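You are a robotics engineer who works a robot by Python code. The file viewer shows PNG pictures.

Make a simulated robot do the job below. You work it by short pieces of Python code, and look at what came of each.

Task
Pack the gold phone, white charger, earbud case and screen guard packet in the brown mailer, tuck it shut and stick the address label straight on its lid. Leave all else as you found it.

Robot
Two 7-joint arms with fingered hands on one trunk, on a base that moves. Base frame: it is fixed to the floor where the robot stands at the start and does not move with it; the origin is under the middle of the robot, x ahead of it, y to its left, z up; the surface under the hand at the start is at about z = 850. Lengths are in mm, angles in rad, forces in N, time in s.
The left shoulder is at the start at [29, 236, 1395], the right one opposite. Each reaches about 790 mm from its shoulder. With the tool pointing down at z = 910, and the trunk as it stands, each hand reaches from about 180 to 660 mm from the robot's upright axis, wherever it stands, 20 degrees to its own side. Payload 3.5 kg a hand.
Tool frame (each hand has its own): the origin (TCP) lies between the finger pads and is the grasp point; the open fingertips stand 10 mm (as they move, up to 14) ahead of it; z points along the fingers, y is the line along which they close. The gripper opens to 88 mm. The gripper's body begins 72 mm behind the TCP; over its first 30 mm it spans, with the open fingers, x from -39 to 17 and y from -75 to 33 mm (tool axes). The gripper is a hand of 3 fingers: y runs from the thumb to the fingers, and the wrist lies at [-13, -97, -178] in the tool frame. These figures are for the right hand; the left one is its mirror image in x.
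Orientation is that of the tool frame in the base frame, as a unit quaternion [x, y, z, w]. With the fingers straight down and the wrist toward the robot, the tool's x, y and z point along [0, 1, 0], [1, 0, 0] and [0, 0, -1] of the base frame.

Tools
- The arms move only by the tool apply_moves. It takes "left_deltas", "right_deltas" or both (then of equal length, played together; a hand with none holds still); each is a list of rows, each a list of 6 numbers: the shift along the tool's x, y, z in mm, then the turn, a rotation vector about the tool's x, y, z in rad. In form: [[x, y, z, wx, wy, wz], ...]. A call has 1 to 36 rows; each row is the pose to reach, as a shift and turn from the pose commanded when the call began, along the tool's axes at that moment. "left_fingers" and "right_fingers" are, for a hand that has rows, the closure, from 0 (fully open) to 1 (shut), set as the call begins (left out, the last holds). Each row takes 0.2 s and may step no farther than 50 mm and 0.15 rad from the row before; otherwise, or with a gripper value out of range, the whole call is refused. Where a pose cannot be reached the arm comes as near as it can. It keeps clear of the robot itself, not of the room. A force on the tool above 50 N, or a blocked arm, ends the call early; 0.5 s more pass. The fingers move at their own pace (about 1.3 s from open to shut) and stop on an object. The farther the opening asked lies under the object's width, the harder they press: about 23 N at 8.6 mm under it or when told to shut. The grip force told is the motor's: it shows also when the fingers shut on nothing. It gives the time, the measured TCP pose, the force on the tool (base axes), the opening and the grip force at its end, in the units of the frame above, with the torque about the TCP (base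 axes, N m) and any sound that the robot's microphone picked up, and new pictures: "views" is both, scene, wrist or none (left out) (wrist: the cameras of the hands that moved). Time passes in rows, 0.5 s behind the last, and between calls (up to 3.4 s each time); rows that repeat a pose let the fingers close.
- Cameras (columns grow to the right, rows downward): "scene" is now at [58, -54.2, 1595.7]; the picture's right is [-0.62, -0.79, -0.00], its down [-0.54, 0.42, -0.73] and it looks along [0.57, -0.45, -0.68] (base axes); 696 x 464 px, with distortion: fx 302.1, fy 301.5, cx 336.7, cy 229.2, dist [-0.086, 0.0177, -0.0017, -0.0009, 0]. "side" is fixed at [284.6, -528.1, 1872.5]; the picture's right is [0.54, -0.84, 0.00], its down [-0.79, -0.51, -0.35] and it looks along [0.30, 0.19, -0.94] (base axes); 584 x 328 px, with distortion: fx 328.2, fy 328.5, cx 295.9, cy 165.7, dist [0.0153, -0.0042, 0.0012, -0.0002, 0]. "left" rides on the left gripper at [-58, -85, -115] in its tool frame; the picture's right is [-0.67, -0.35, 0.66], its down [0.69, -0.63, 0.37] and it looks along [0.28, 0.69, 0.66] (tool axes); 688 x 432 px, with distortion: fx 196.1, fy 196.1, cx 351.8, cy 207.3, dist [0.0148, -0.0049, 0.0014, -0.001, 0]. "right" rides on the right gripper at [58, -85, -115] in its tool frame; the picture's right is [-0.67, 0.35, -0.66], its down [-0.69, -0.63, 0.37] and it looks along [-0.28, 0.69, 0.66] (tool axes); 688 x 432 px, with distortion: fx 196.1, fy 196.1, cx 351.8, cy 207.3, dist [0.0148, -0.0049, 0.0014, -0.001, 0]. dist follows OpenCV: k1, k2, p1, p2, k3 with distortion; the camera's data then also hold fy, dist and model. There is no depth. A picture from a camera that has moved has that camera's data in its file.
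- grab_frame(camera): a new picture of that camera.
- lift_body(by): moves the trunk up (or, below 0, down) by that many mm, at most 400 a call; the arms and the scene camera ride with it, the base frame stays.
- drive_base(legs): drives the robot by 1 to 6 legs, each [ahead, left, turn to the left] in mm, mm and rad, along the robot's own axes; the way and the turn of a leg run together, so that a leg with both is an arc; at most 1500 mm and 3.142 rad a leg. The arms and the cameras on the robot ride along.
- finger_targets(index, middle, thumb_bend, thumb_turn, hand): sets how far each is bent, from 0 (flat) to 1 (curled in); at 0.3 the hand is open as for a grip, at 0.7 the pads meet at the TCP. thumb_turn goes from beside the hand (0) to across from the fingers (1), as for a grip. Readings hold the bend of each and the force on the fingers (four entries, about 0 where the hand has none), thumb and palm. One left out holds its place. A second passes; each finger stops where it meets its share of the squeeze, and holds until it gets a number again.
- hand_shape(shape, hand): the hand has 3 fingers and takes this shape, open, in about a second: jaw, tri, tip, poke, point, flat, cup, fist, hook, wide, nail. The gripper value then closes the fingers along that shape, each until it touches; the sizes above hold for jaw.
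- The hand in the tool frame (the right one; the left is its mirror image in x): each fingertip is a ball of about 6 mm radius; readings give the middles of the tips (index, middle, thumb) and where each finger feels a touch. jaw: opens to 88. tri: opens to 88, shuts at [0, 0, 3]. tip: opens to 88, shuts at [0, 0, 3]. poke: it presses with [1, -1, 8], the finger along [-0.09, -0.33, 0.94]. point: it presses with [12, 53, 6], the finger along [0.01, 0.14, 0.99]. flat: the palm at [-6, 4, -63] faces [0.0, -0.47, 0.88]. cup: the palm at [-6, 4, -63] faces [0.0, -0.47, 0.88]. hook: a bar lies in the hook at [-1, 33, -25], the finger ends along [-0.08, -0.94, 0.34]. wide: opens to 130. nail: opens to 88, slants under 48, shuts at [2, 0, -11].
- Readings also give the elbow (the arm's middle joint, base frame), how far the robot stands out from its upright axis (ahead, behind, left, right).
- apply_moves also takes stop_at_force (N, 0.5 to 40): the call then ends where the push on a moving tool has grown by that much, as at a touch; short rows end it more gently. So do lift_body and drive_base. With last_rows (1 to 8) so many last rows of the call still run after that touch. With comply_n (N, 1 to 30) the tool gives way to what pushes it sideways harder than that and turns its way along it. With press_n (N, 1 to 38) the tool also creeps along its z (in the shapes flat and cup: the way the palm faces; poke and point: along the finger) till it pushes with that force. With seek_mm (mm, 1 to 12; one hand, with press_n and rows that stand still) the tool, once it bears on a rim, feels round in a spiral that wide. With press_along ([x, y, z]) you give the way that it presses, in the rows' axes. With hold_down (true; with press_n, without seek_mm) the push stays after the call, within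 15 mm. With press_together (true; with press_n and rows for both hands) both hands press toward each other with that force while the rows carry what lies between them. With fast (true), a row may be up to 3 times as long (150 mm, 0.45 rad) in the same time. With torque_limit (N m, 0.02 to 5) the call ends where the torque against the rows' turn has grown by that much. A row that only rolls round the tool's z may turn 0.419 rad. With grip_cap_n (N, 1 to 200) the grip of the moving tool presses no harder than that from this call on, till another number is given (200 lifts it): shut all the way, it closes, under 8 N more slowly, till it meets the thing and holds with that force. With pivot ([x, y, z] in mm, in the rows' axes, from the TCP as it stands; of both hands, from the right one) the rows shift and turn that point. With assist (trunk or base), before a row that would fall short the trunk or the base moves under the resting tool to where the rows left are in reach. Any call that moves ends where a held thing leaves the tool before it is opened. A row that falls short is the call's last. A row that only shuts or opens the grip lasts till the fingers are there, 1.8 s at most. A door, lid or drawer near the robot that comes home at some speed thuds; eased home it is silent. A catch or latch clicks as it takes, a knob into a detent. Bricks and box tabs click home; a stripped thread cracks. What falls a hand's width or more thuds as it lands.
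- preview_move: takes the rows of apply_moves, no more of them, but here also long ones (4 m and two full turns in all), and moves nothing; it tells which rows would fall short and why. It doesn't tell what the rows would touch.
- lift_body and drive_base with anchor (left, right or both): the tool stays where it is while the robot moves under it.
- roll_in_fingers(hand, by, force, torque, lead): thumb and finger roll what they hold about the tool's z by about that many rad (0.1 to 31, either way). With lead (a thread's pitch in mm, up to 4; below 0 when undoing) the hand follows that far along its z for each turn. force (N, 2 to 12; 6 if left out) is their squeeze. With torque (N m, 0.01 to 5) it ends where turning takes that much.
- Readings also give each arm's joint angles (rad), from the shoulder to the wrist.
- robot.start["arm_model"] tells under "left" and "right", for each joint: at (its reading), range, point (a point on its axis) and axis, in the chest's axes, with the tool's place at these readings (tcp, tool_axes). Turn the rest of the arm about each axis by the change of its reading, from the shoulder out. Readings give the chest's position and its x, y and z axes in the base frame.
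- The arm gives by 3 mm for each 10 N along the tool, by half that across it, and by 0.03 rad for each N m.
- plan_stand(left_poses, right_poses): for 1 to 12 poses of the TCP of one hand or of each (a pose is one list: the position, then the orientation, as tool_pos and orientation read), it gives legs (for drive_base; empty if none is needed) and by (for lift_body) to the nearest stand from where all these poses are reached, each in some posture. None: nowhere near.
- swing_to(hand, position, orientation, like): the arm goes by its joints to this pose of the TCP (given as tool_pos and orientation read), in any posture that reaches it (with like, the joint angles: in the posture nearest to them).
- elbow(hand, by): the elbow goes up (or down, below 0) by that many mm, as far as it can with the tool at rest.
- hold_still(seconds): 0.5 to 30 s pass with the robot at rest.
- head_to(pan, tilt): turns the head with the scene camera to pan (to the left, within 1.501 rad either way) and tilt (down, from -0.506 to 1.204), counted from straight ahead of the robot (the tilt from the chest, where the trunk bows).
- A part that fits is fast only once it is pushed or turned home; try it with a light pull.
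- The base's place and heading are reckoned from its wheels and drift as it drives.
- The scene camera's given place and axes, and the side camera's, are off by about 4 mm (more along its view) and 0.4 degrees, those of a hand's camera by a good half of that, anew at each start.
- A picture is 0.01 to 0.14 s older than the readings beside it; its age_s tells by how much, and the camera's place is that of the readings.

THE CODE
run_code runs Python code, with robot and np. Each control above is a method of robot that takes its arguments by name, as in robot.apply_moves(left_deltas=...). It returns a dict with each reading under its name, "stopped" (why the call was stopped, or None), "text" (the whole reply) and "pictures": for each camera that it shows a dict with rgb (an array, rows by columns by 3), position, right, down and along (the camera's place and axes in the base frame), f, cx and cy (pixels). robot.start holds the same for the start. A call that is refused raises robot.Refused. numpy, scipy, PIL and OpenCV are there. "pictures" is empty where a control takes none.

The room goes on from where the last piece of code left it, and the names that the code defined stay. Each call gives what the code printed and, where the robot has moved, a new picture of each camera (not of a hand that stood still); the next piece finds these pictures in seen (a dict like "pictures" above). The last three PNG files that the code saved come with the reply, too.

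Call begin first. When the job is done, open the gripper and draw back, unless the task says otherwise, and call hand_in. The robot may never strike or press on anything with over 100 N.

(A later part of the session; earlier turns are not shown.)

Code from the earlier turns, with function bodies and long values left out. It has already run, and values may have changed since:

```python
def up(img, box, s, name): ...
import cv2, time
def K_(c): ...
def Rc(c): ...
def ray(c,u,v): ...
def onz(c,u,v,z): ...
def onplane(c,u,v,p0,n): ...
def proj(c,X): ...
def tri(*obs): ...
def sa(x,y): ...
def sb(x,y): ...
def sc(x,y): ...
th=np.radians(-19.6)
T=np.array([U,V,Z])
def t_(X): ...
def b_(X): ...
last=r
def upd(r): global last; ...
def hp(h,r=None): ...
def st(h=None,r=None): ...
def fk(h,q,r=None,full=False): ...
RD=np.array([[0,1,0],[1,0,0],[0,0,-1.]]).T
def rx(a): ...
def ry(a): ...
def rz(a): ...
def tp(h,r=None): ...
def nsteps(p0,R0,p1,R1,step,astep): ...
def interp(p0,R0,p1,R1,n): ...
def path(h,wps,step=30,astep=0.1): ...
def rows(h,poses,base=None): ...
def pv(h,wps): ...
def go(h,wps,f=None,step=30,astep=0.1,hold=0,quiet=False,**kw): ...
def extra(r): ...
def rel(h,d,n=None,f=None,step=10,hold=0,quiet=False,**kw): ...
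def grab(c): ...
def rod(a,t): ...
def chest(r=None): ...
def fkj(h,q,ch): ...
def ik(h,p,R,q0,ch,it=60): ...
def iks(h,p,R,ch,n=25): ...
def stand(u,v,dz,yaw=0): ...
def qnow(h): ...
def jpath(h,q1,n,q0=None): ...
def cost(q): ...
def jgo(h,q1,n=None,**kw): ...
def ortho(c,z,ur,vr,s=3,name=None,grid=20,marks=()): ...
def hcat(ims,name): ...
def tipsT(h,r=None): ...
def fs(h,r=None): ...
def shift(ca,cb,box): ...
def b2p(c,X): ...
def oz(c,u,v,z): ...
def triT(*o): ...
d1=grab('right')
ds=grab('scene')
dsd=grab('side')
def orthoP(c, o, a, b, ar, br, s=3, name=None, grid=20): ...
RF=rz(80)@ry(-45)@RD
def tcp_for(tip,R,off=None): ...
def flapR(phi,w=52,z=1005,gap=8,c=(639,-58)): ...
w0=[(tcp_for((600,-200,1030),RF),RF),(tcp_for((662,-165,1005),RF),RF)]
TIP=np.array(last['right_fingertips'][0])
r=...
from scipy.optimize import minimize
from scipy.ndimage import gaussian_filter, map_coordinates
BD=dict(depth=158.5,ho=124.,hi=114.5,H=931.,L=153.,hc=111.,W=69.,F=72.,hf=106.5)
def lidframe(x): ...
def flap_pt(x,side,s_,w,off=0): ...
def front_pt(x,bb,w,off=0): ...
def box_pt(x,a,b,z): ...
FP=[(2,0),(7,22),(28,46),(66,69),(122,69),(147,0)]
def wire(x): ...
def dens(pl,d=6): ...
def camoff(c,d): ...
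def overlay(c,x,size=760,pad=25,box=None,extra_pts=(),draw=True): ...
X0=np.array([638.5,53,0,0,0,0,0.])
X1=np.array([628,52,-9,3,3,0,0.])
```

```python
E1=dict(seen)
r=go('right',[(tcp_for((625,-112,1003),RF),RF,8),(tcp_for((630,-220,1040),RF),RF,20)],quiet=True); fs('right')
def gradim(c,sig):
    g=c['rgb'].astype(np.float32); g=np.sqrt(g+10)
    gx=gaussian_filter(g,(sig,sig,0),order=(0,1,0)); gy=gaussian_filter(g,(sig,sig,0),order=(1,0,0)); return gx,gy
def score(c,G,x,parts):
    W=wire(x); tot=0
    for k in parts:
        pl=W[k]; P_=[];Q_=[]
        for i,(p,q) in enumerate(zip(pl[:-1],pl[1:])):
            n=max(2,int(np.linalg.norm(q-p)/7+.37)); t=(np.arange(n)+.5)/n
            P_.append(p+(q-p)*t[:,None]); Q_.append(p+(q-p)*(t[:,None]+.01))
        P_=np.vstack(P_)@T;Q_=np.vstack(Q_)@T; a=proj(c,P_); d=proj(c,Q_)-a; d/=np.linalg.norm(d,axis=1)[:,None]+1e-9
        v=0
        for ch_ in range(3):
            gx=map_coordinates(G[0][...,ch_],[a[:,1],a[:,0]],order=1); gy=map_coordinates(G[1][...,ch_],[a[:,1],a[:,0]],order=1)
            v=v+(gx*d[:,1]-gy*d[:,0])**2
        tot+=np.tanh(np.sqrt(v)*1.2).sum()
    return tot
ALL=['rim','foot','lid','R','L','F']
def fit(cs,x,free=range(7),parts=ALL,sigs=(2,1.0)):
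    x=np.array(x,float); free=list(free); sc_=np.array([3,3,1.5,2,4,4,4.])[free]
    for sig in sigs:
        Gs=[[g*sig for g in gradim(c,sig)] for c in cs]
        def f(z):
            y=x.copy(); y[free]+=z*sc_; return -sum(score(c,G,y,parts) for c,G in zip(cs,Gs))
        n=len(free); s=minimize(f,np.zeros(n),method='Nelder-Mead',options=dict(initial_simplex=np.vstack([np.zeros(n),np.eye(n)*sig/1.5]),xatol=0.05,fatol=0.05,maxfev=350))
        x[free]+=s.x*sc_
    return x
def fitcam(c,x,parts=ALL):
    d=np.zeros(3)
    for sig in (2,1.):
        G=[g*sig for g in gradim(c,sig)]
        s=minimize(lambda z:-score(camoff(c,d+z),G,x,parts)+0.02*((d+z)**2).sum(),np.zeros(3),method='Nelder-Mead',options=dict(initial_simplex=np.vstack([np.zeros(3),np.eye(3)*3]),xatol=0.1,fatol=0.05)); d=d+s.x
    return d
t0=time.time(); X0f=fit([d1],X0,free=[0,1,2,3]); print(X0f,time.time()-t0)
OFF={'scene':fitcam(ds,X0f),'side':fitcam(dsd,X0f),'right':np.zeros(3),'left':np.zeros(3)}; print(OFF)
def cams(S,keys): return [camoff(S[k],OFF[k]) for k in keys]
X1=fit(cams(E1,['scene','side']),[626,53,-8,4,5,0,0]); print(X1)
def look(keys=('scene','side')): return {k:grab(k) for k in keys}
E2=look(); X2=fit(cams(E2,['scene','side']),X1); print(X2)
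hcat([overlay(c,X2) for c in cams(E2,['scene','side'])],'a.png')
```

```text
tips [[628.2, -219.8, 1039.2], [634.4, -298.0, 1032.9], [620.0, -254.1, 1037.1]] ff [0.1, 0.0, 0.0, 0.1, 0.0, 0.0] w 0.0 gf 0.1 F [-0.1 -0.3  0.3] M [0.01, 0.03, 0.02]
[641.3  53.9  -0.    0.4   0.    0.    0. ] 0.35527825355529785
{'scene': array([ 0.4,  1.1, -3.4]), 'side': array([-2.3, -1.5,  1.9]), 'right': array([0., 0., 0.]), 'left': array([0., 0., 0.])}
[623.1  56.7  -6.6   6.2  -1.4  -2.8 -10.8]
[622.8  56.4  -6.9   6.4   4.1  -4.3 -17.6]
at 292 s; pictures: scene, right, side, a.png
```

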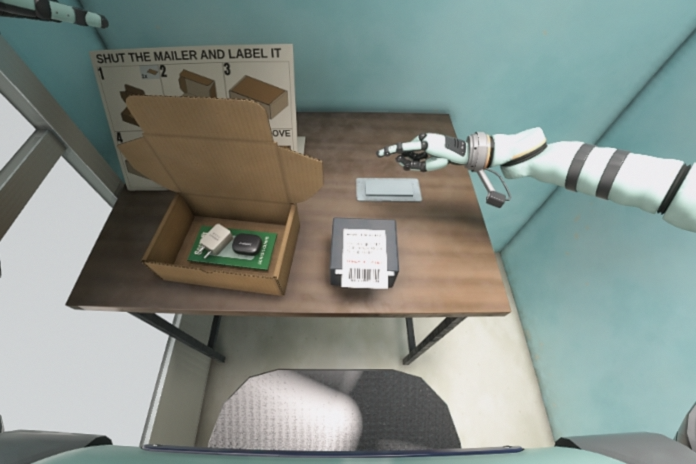

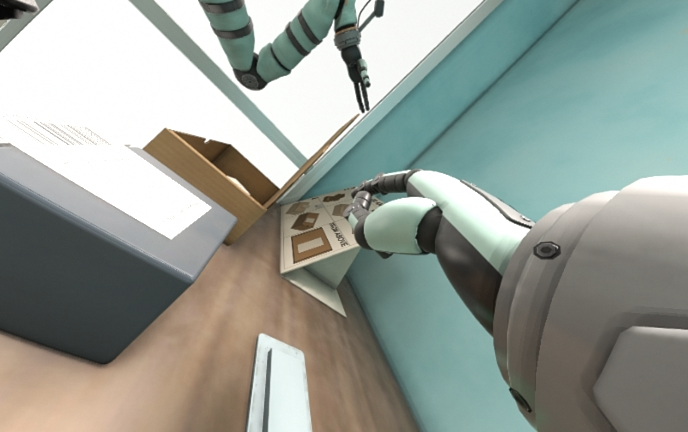

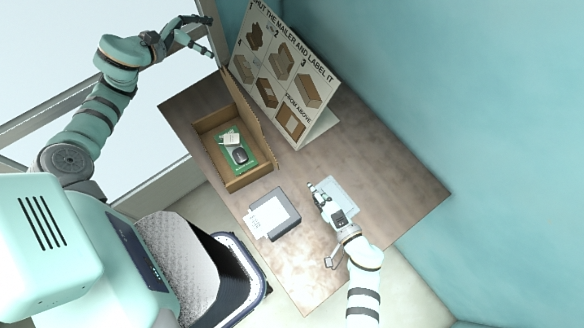

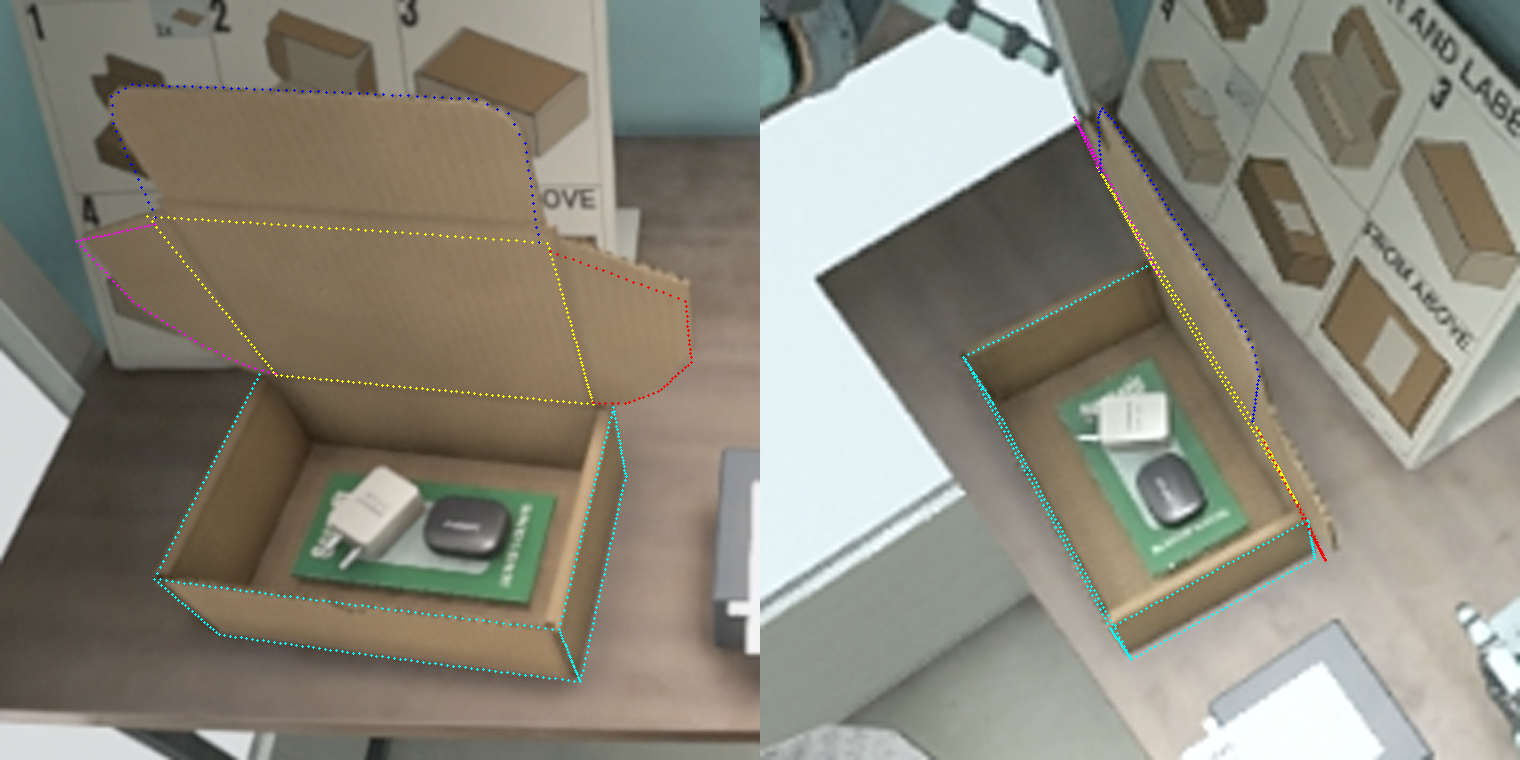

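```python
def basepose(r=None):
    r=r or last; x,y,h=r['robot x, y, heading']; return t_([x,y,0]), np.degrees(h-th)
def stand2(u,v,hd,dz=0):
    b,h0=basepose(); c,C=chest(); Rr=rz(hd-h0); return np.array([u,v,dz])+Rr@(c-b),Rr@C
print(basepose())
RFL=rz(-40)@ry(-10)@RD
tg={'L front':('left',(470,50,905),RD),'L flap':('left',(610,215,990),RD),'L flap2':('left',(640,250,965),rz(-50)@ry(-30)@RD),
 'R flap0':('right',tcp_for(flapR(0),RF),RF),'R flap150':('right',tcp_for(flapR(150),RF),RF),'R front':('right',(480,20,905),RD),'R lidtop':('right',(600,30,1150),rz(30)@ry(-20)@RD),'L lidtop':('left',(600,80,1150),ry(-20)@RD)}
for s in [(150,-221,20),(100,-225,10),(120,-226,0)]:
    ch=stand2(*s); print(s,'Lsh',fkj('left',qnow('left'),ch)[2][1],'Rsh',fkj('right',qnow('right'),ch)[2][1])
    for k,(h,p,R) in tg.items():
        o=[x for x in iks(h,p,R,ch,14) if x[1][3][2]>980]
        if o:
            b=max(o,key=lambda x:x[2]); print('  ',k,len(o),np.round(b[0],2).tolist(),b[1][3],round(b[2],2))
        else: print('  ',k,'none')
```

```text
(array([ 130.9, -149.4,    0. ]), np.float64(0.11943496555201101))
(150, -221, 20) Lsh [ 119.2   28.5 1200.8] Rsh [ 284.2 -417.2 1206.2]
   L front 2 [0.64, 0.95, -0.86, 2.33, 1.0, -1.63, 1.46] [ 189.2  280.9 1049.1] 0.18
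   L flap 10 [0.77, 0.65, -0.18, 1.64, 1.32, -1.79, 0.66] [ 259.4  237.7 1033.2] 0.88
   L flap2 12 [1.24, 0.96, -1.41, 0.76, -0.51, 1.31, 1.03] [ 289.2  277.  1158. ] 0.72
   R flap0 10 [0.57, 0.99, -0.73, 1.84, -0.94, 0.33, 1.79] [ 484.6 -587.7 1052.6] 0.67
   R flap150 9 [0.78, 0.83, -0.97, 1.87, 0.95, -0.13, 0.14] [ 519.3 -526.5 1048.4] 0.64
   R front 4 [1.97, 0.01, -1.89, 1.59, -2.34, 1.58, -1.18] [ 488.4 -192.7 1260.4] 0.41
   R lidtop 8 [1.55, 0.39, -0.96, 1.8, 1.26, -2.08, 1.98] [ 570.3 -313.4 1196.5] 0.71
   L lidtop 11 [0.92, 0.18, 0.02, 2.09, 1.21, -2.37, 1.03] [ 341.9  122.7 1018.6] 0.42
(100, -225, 10) Lsh [ 113.    26.1 1200.8] Rsh [ 198.1 -441.5 1206.2]
   L front 4 [0.35, 0.81, -0.46, 2.3, 1.03, -1.78, 1.29] [166.9 241.8 993.5] 0.22
   L flap 10 [0.74, 1.01, -0.35, 1.6, 1.42, -1.49, 0.71] [ 240.6  277.5 1091.3] 0.91
   L flap2 13 [1.05, 0.48, 1.02, 0.66, 1.46, -2.19, -0.81] [ 343.8  179.3 1077.6] 0.63
   R flap0 6 [1.45, 0.84, -1.83, 1.44, -2.0, -0.68, -2.43] [ 488.  -528.9 1189.4] 0.57
   R flap150 4 [1.13, 0.64, -1.26, 1.48, -0.06, 0.2, 1.14] [ 471.6 -502.1 1091.9] 1.04
   R front 9 [1.77, -0.07, -1.7, 1.32, -2.6, 1.68, -1.58] [ 436.4 -250.  1199.8] 0.26
   R lidtop 4 [1.36, -0.06, -0.57, 1.45, 0.78, -1.91, 1.34] [ 445.2 -289.6 1117.9] 0.34
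   L lidtop 7 [0.87, 0.5, 0.01, 2.06, 1.26, -2.2, 1.1] [ 322.6  171.  1037.6] 0.45
(120, -226, 0) Lsh [ 176.4   19.  1200.8] Rsh [ 179.  -456.3 1206.2]
   L front 2 [0.48, 1.47, -0.88, 2.51, 0.84, -1.38, 1.8] [ 248.6  310.1 1159.2] 0.0
   L flap 11 [0.4, 1.5, -0.33, 1.84, 1.51, -1.12, 0.81] [ 239.2  314.2 1177.5] 0.68
   L flap2 10 [0.69, 1.42, -0.91, 1.06, -0.51, 1.2, 1.07] [ 282.3  300.  1163.9] 1.03
   R flap0 10 [1.23, 0.62, -1.37, 1.32, -0.06, 0.52, 1.04] [ 452.3 -548.4 1114.5] 1.02
   R flap150 3 [1.01, 0.33, -1.0, 1.34, 2.18, -0.44, -1.04] [ 427.5 -485.7 1036.1] 0.68
   R front 4 [1.7, -0.27, -1.57, 1.18, 1.46, -1.76, 2.47] [ 413.9 -265.7 1168.2] 0.13
   R lidtop 8 [2.22, 0.16, -1.63, 1.34, 1.39, -1.05, 1.79] [ 426.5 -332.3 1352.1] 0.57
   L lidtop 7 [0.79, 1.6, -0.38, 2.3, -2.55, 1.37, -2.45] [ 263.1  306.9 1234.2] 0.22
at 292 s; pictures: none, as the robot has not moved
```

```python
r=upd(robot.drive_base(legs=[[-16,-86,0],[0,0,np.radians(12)]])); st(); extra(r); print(basepose())
r=upd(robot.head_to(pan=0.15,tilt=0.8))
ch=chest(); Rl=rz(-7)@RD
q,e,ps=ik('left',np.array([468,70,1000.]),Rl,[0.6,0.8,-0.5,2.3,1.1,-1.9,1.4],ch); print(np.round(q,2),e,ps[3])
for p,R,ps,J in jpath('left',q,8):
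    print(p,'elb',ps[3],'wr',ps[5],'y',np.round(R[:,1],2).tolist(),'z',np.round(R[:,2],2).tolist())
print(pv('left',[((500,100,1230),rz(10)@ry(-15)@RD),((468,70,1000),Rl),((468,70,905),Rl)]))
```

```text
left T [ 529.   160.8 1263.1] y [0.312, 0.95, -0.015] z [0.84, -0.284, -0.463] F [ 0.9  0.1 -0.1] w 87.6 gf 0.1 elb [ 259.8  263.  1104.6] q [0.838, 0.932, 0.134, 2.344, 1.531, -2.423, 2.897]
right T [ 630.9 -232.6 1001.1] y [-0.03, 0.709, 0.705] z [-0.03, 0.704, -0.709] F [-0.   0.1 -0.1] w 0.0 gf 0.0 elb [ 469.1 -622.6 1166.8] q [1.159, 1.138, -1.372, 1.592, -0.089, 0.813, 0.944]
  >> stops so far: 1
(array([ 119.5, -228.2,    0. ]), np.float64(12.266140222325465))
[ 0.5  1.  -0.3  2.4  1.5 -1.8  1.2] 0.49651505402071916 [ 183.4  276.3 1061. ]
[ 530.   145.1 1230.4] elb [ 250.7  266.8 1096.4] wr [ 350.2  116.1 1319.8] y [0.43, 0.9, 0.08] z [0.74, -0.3, -0.6]
[ 529.8  131.2 1195. ] elb [ 241.8  268.7 1090.2] wr [ 358.1  112.5 1301.5] y [0.56, 0.82, 0.14] z [0.62, -0.3, -0.72]
[ 526.1  118.5 1159.8] elb [ 232.7  270.3 1084.4] wr [ 364.6  109.1 1282.3] y [0.69, 0.7, 0.17] z [0.49, -0.28, -0.82]
[ 519.2  107.1 1125.2] elb [ 223.4  271.9 1079. ] wr [ 369.6  105.9 1262.4] y [0.8, 0.57, 0.18] z [0.37, -0.25, -0.9]
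[ 509.5   96.7 1091.7] elb [ 213.7  273.2 1073.9] wr [ 373.   102.9 1241.7] y [0.9, 0.41, 0.15] z [0.25, -0.2, -0.95]
[ 497.5   87.3 1059.6] elb [ 203.8  274.4 1069.2] wr [ 374.7  100.  1220.6] y [0.96, 0.24, 0.11] z [0.15, -0.13, -0.98]
[ 483.5   78.6 1028.9] elb [ 193.7  275.5 1064.9] wr [ 374.7   97.3 1199.2] y [1.0, 0.06, 0.06] z [0.06, -0.07, -1.0]
[ 467.7   70.4 1000. ] elb [ 183.4  276.3 1061. ] wr [ 372.9   94.6 1177.7] y [0.99, -0.12, 0.0] z [0.0, 0.0, -1.0]
every row is in reach
left fingertips at the last pose, as now bent (base frame): [[505.0, -117.0, 904.0], [512.0, -105.0, 903.0], [419.0, -68.0, 905.0]]
at 295 s; pictures: scene, right, left, side
```

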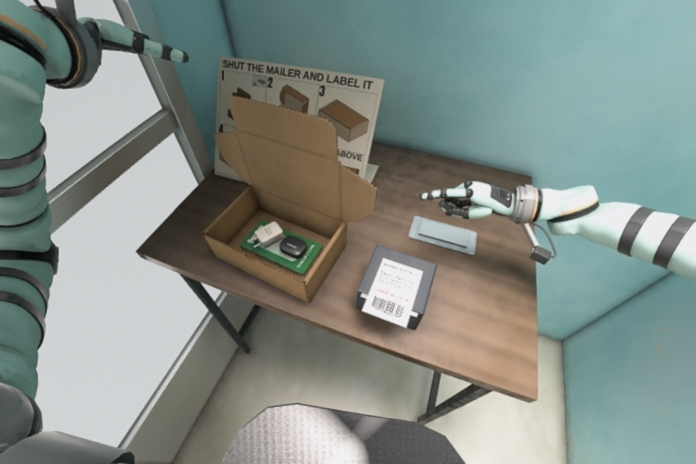

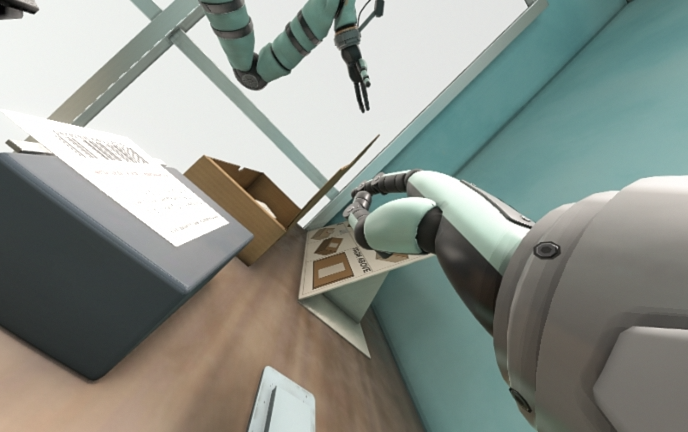

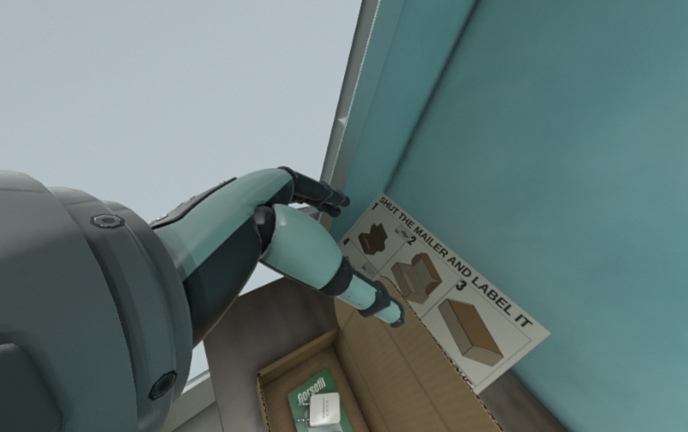

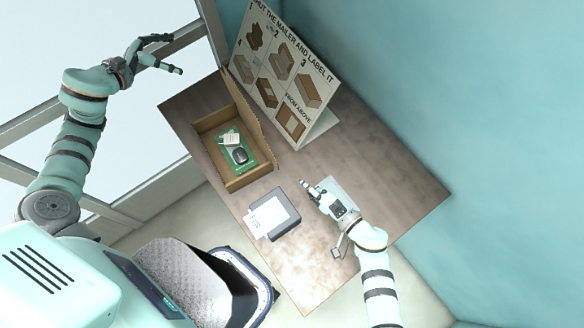

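```python
r=jgo('left',q,left_fingers=0.5)
E=look(('scene','side','left','right'))
X=fit([E['left'],E['right']],[623,56,-7,0.5,0,0,0],free=[0,1,2,3],parts=['rim','foot','lid','R']); print(X)
OFF['scene']=fitcam(E['scene'],X); OFF['side']=fitcam(E['side'],X,['rim','foot']); print(OFF)
hcat([overlay(c,X) for c in cams(E,['scene','side'])],'a.png'); hcat([overlay(c,X) for c in cams(E,['left','right'])],'b.png')
```

```text
left T [468.1  68.4 999.3] y [0.993, -0.121, 0.002] z [0.002, 0.003, -1.0] F [ 0.2  0.4 -0.3] w 43.4 gf 0.0 elb [192.9 214.6 991.5] q [0.428, 0.7, -0.098, 2.377, 1.539, -2.204, 1.211]
  >> left joints allow a turn about the tool's z of: [2.269, -0.873]
  >> stops so far: 1
[622.4  56.4  -6.   -0.7   0.    0.    0. ]
{'scene': array([-4.2, -4.4,  5.1]), 'side': array([-1.1, -4.7,  6.2]), 'right': array([0., 0., 0.]), 'left': array([0., 0., 0.])}
at 301 s; pictures: scene, left, side, a.png, b.png
```

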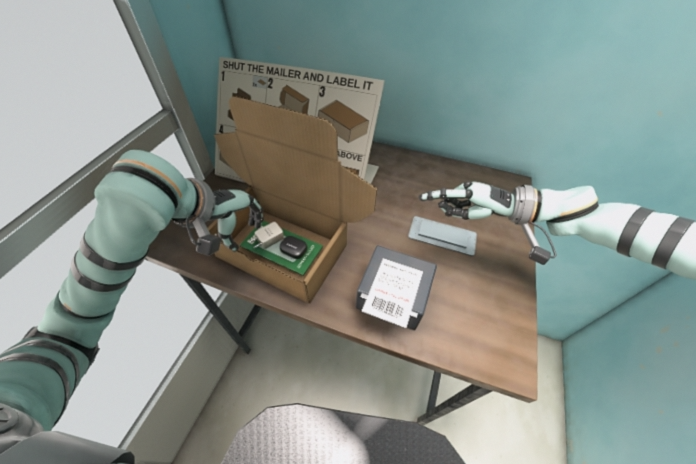

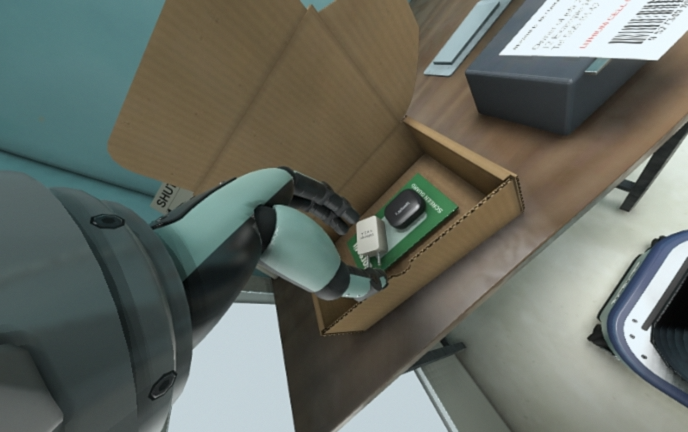

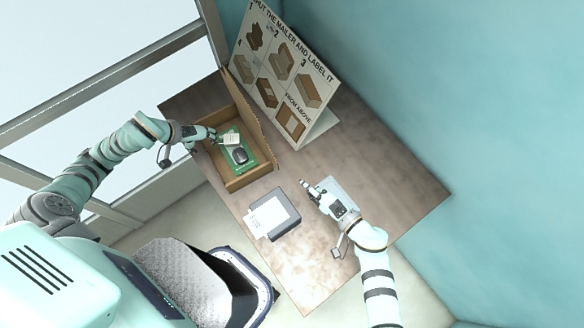

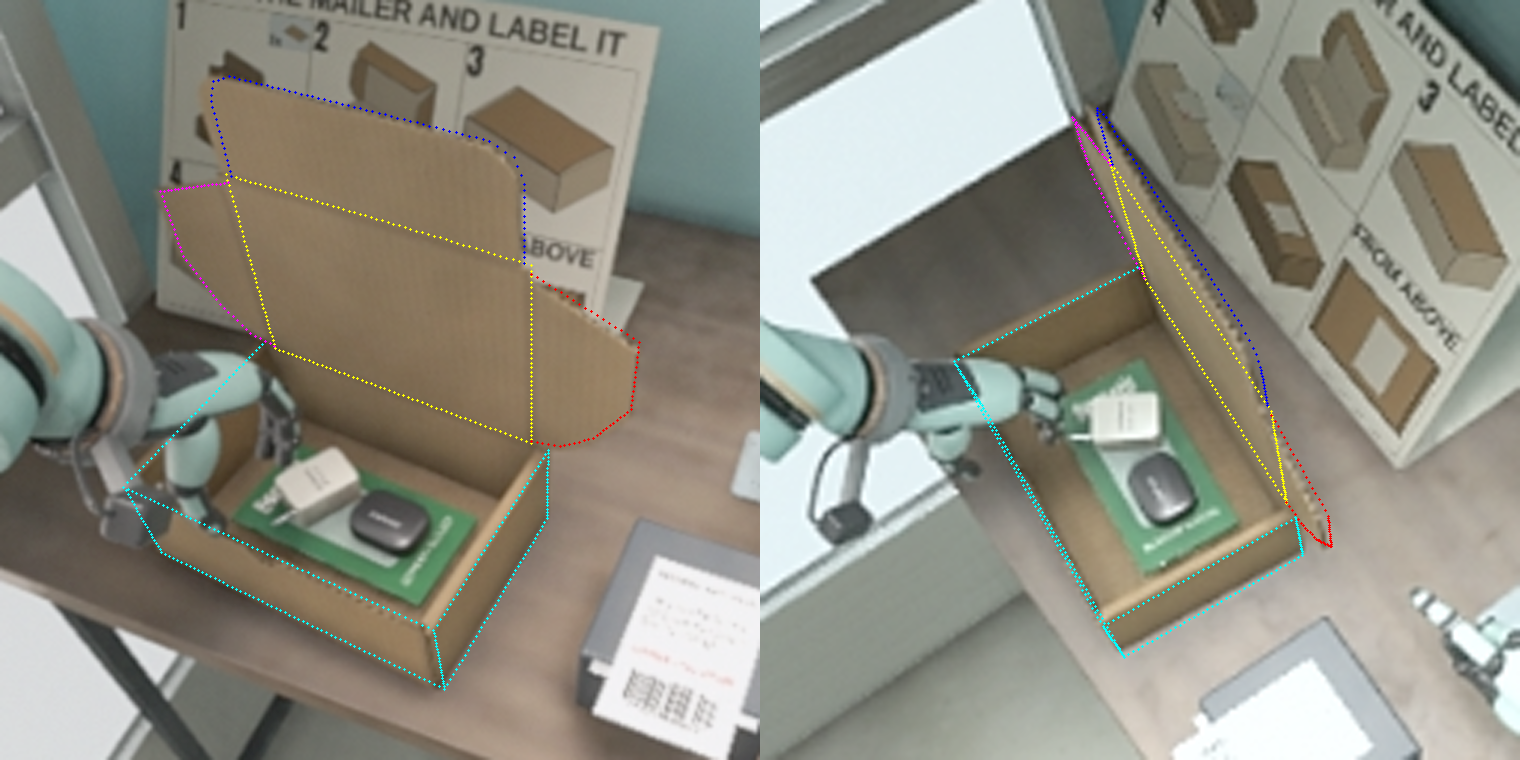

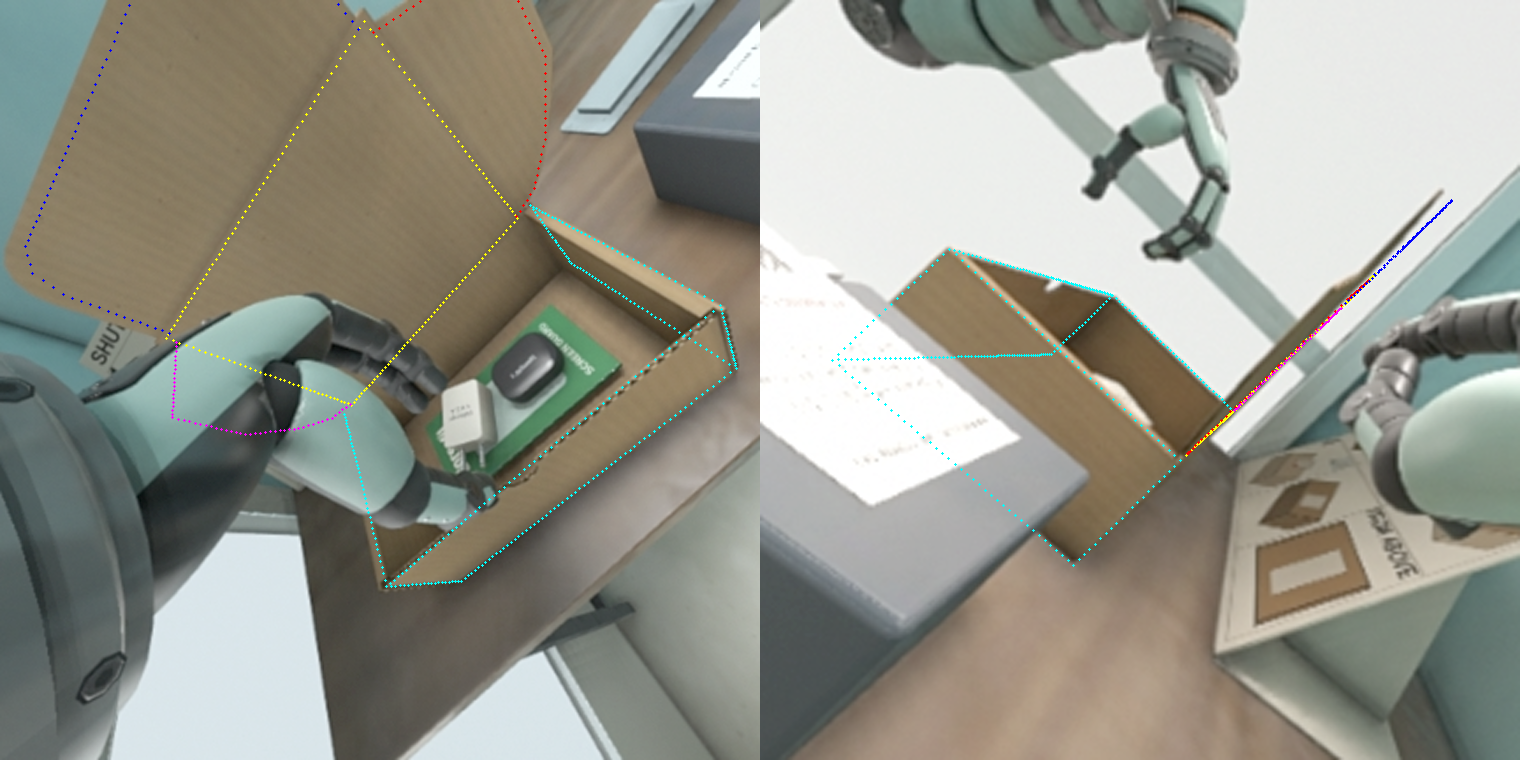

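```python
OFF['scene']=np.array([0,0,-2.]); OFF['side']=np.array([-2,-2,2.])
X=fit([E['left'],camoff(E['scene'],OFF['scene'])],[622,57,-7,1.8,0,0,0],free=[0,1,2,3],sigs=(1.3,0.8)); print(X)
OFF['scene']=fitcam(E['scene'],X); OFF['side']=fitcam(E['side'],X,['rim','foot']); print(OFF)
ortho(E['left'],931,(430,650),(-100,220),4,'a.png',marks=[box_pt(X,-157,b,931) for b in (-124,-40,0,124)]+[box_pt(X,0,-124,931)])
hcat([overlay(c,X) for c in cams(E,['scene','left'])],'b.png')
```

```text
[622.9  58.1  -6.3   1.4   0.    0.    0. ]
{'scene': array([-0.4,  0.2, -1.8]), 'side': array([-1.1, -2.7,  7.5]), 'right': array([0., 0., 0.]), 'left': array([0., 0., 0.])}
at 301 s; pictures: a.png, b.png
```

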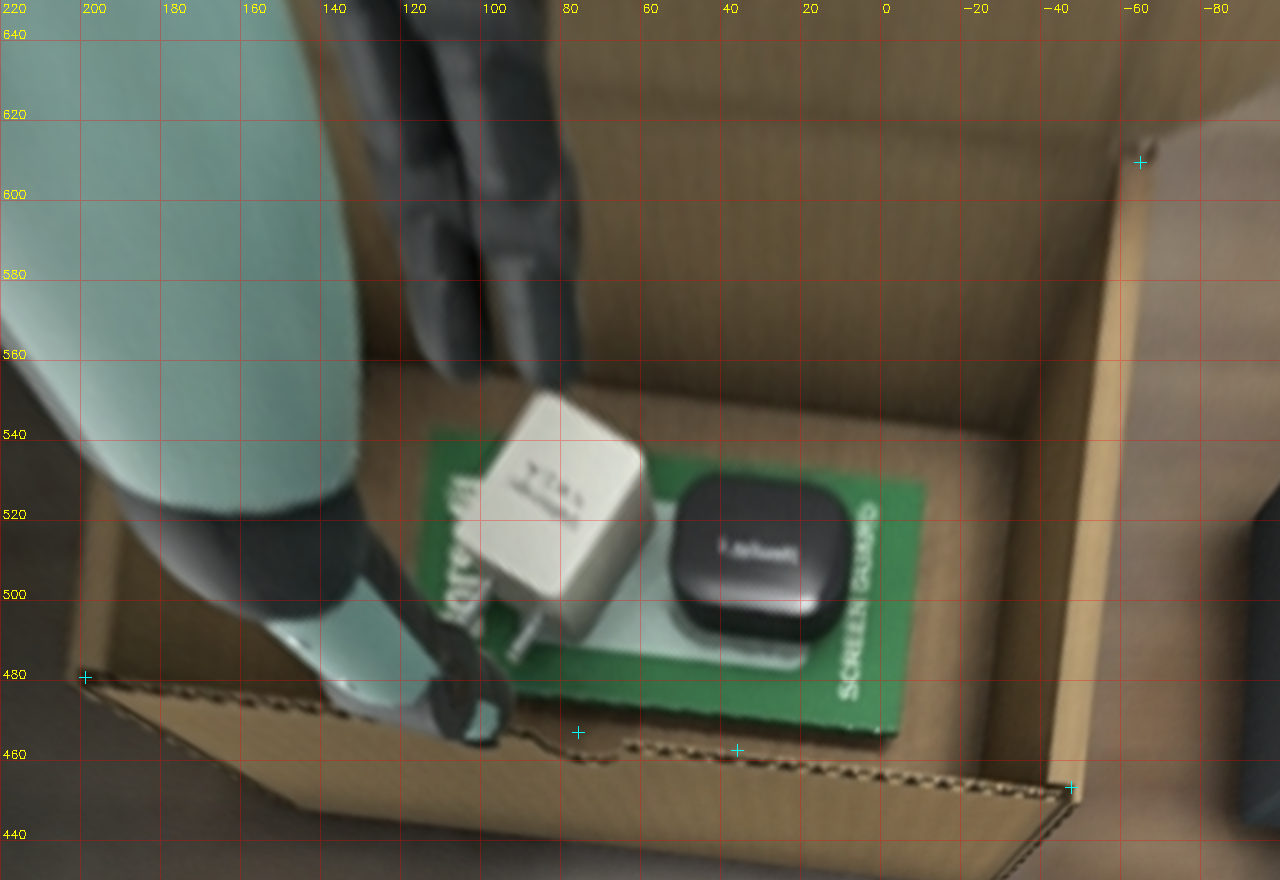

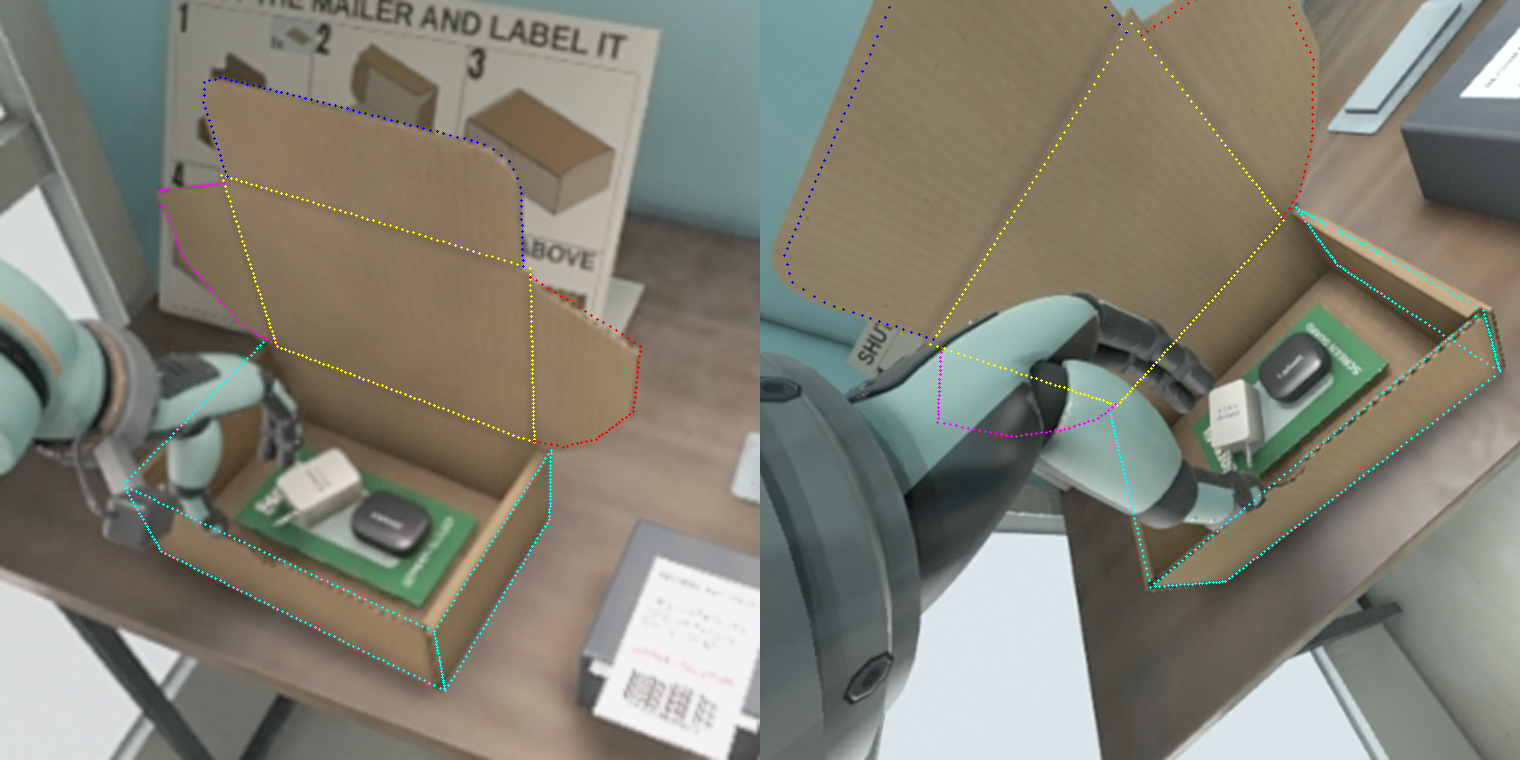

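```python
Rl=rz(-6.5)@RD
r=go('left',[((461.5,42,950),Rl,15)],f=0.58,quiet=True); fs('left')
r=go('left',[((461.5,42,906),Rl,5)],stop_at_force=3,quiet=True); fs('left'); print(r['stopped'])
r=upd(robot.apply_moves(left_deltas=[[0]*6]*6,left_fingers=1.0,grip_cap_n=20)); fs('left'); extra(r)
r=go('left',[((480,20,906),RD,4)],astep=0.02); fs('left')
E=look(('scene','side','left'))
X=fit([E['left'],camoff(E['scene'],OFF['scene'])],[638,55,0,1.5,0,0,0],free=[0,1,2,3]); print(X)
hcat([overlay(c,X) for c in cams(E,['scene','side'])],'a.png')
```

```text
tips [[485.5, 34.7, 947.8], [488.3, 48.1, 947.8], [436.7, 44.4, 949.5]] ff [0.0, 0.0, 0.0, 0.1, 0.0, 0.1] w 37.3 gf 0.0 F [0.1 0.8 0.2] M [-0.01, 0.02, 0.01]
  tips [[484.3, 34.7, 900.8], [487.1, 48.0, 900.7], [435.5, 44.4, 902.4]] ff [0.0, 0.0, 0.0, 0.0, 0.0, 0.0] w 37.3 gf 0.0 F [0.8 0.2 0. ] M [0.03, -0.04, 0.04]
None
  tips [[463.8, 37.8, 901.0], [466.3, 50.7, 899.5], [455.0, 43.2, 901.8]] ff [12.3, 5.9, 0.1, 0.0, 19.3, 0.1] w 0.2 gf 19.6 F [-1.2  0.   0.5] M [-0.01, -0.05, -0.03]
  >> left joints allow a turn about the tool's z of: [5.061, -1.222]
  >> stops so far: 1
left T [479.5  20.4 906. ] y [1.0, -0.001, -0.0] z [-0.0, 0.003, -1.0] F [-0.1  0.8 -0.4] w 0.2 gf 19.3 elb [163.  143.3 928.6] q [0.276, 0.433, -0.314, 2.288, 0.97, -2.035, 1.098]
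  >> left joints allow a turn about the tool's z of: [5.236, -1.047]
  >> stops so far: 1
  tips [[482.2, 16.2, 903.5], [483.2, 29.4, 902.0], [472.9, 20.7, 904.3]] ff [12.5, 5.8, 0.0, 0.0, 18.7, 0.0] w 0.2 gf 19.3 F [-0.1  0.8 -0.4] M [-0.01, -0.03, -0.02]
[638.4  56.5  -0.2  -0.4   0.    0.    0. ]
at 309 s; pictures: scene, left, side, a.png
```

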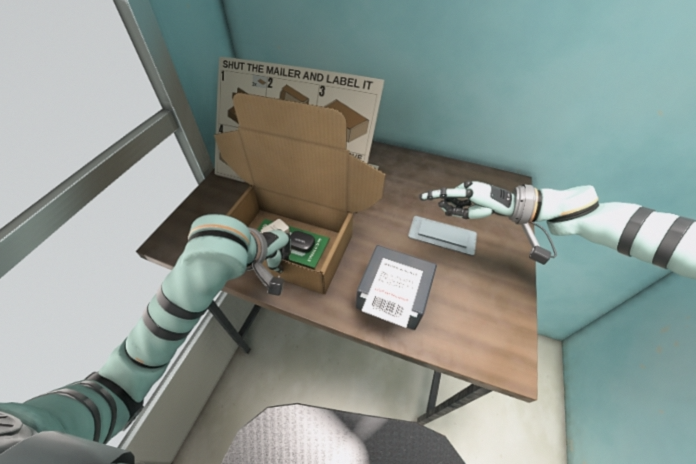

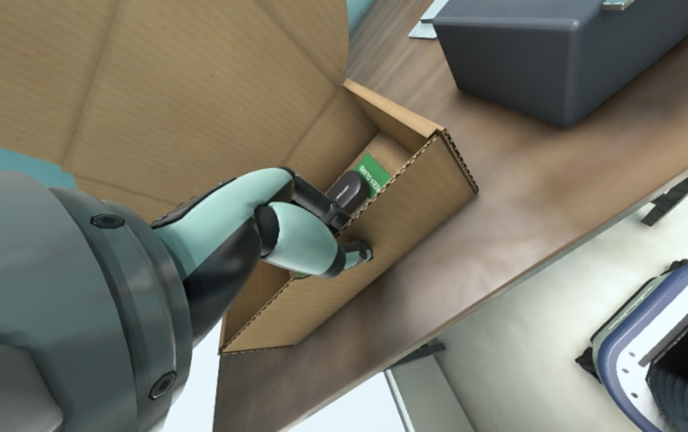

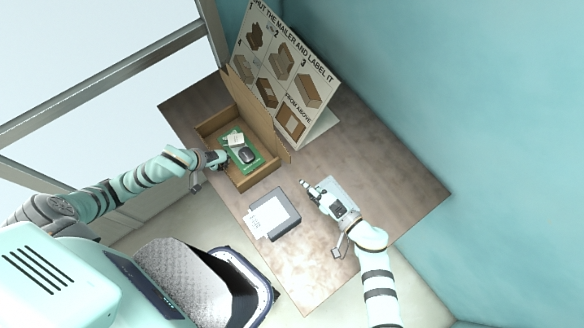

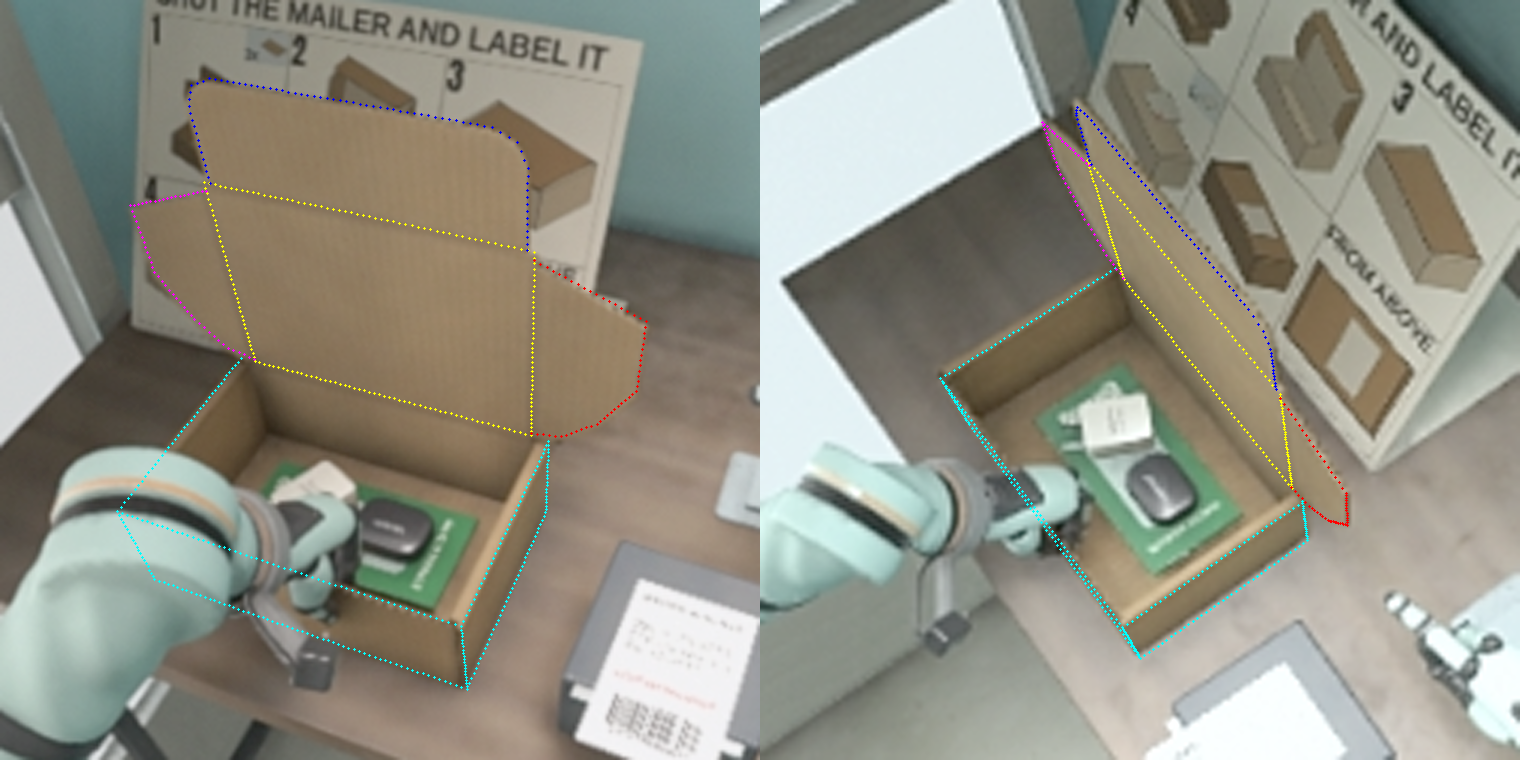

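```python
r=upd(robot.apply_moves(left_deltas=[[0]*6]*8,press_n=12,hold_down=True)); fs('left'); extra(r)
X=np.array([638.5,56.5,0,1,0,0,0.])
RF=rz(88)@ry(-45)@RD
def fR(phi,s_=63,w=54,al=1,gap=7.5,x=None):
    x=np.array(X if x is None else x,float); x[4]=phi; x[3]=al; return flap_pt(x,'R',s_,w,gap)
TIP=np.array(last['right_fingertips'][0])
r=go('right',[(tcp_for((660,-170,997),RF),RF,15),(tcp_for((660,-109,995),RF),RF,12)],quiet=True); fs('right')
for ph in (10,25,45):
    r=go('right',[(tcp_for(fR(ph),RF),RF,4)],hold=3,quiet=True); print(ph,r['stopped']); fs('right'); fs('left')
E=look(('scene','side','left','right'))
Xf=fit([E['left'],camoff(E['scene'],OFF['scene']),E['right']],[638,56,0,8,30,0,0],free=[0,1,2,3,4]); print(Xf)
hcat([overlay(c,Xf) for c in cams(E,['scene','side'])],'a.png'); hcat([overlay(c,Xf) for c in cams(E,['left','right'])],'b.png')
```

```text
tips [[482.2, 15.3, 901.2], [483.7, 29.0, 900.9], [473.0, 19.2, 901.6]] ff [14.4, 6.6, 0.0, 0.1, 20.7, 0.0] w 0.2 gf 20.0 F [ 1.   0.1 11.4] M [0.03, 0.01, 0.0]
  >> left joints allow a turn about the tool's z of: [5.236, -1.047]
  >> stops so far: 1
  tips [[660.7, -108.1, 993.7], [678.0, -184.5, 987.3], [657.5, -143.2, 991.6]] ff [0.0, 0.0, 0.0, 0.1, 0.1, 0.0] w 0.0 gf 0.0 F [-0.4 -0.4  0.4] M [-0.01, -0.0, -0.02]
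10 None
  tips [[636.6, -106.8, 994.8], [653.5, -184.0, 989.1], [633.3, -142.5, 993.3]] ff [0.8, 0.0, 0.0, 0.0, 0.0, 0.1] w 0.0 gf 0.0 F [-0.2 -0.3  0.3] M [-0.03, 0.03, -0.04]
  tips [[482.6, 15.1, 899.7], [483.3, 30.3, 900.2], [472.9, 19.6, 901.7]] ff [13.6, 6.8, 0.1, 0.0, 20.4, 0.0] w 0.2 gf 20.2 F [-1.1 -1.3 11.9] M [0.02, -0.0, 0.06]
25 None
  tips [[621.4, -107.2, 994.4], [637.9, -184.5, 988.5], [617.9, -142.9, 992.9]] ff [2.3, 0.0, 0.0, 0.0, 0.0, 0.0] w 80.6 gf 0.0 F [ 2.  -0.3  0.3] M [-0.0, 0.09, -0.15]
  tips [[482.6, 15.1, 899.6], [482.1, 30.3, 900.7], [471.9, 19.8, 901.5]] ff [13.5, 6.7, 0.1, 0.0, 21.0, 0.0] w 0.2 gf 20.1 F [-0.5 -0.7 11.6] M [0.02, 0.01, 0.02]
45 None
  tips [[604.9, -99.0, 994.2], [620.9, -175.3, 987.2], [600.6, -133.9, 991.3]] ff [3.0, 0.1, 0.0, 0.0, 0.0, 0.0] w 0.0 gf 0.0 F [ 2.7 -1.8 -0.9] M [0.06, 0.05, -0.06]
  tips [[482.6, 15.0, 899.6], [482.0, 30.2, 900.7], [471.9, 19.6, 901.5]] ff [13.7, 6.7, 0.1, 0.0, 21.2, 0.0] w 0.2 gf 20.0 F [-1.8  0.7 10.8] M [0.0, -0.01, 0.04]
[638.2  55.7   0.5   8.5  39.1   0.    0. ]
at 320 s; pictures: scene, right, left, side, a.png, b.png
```

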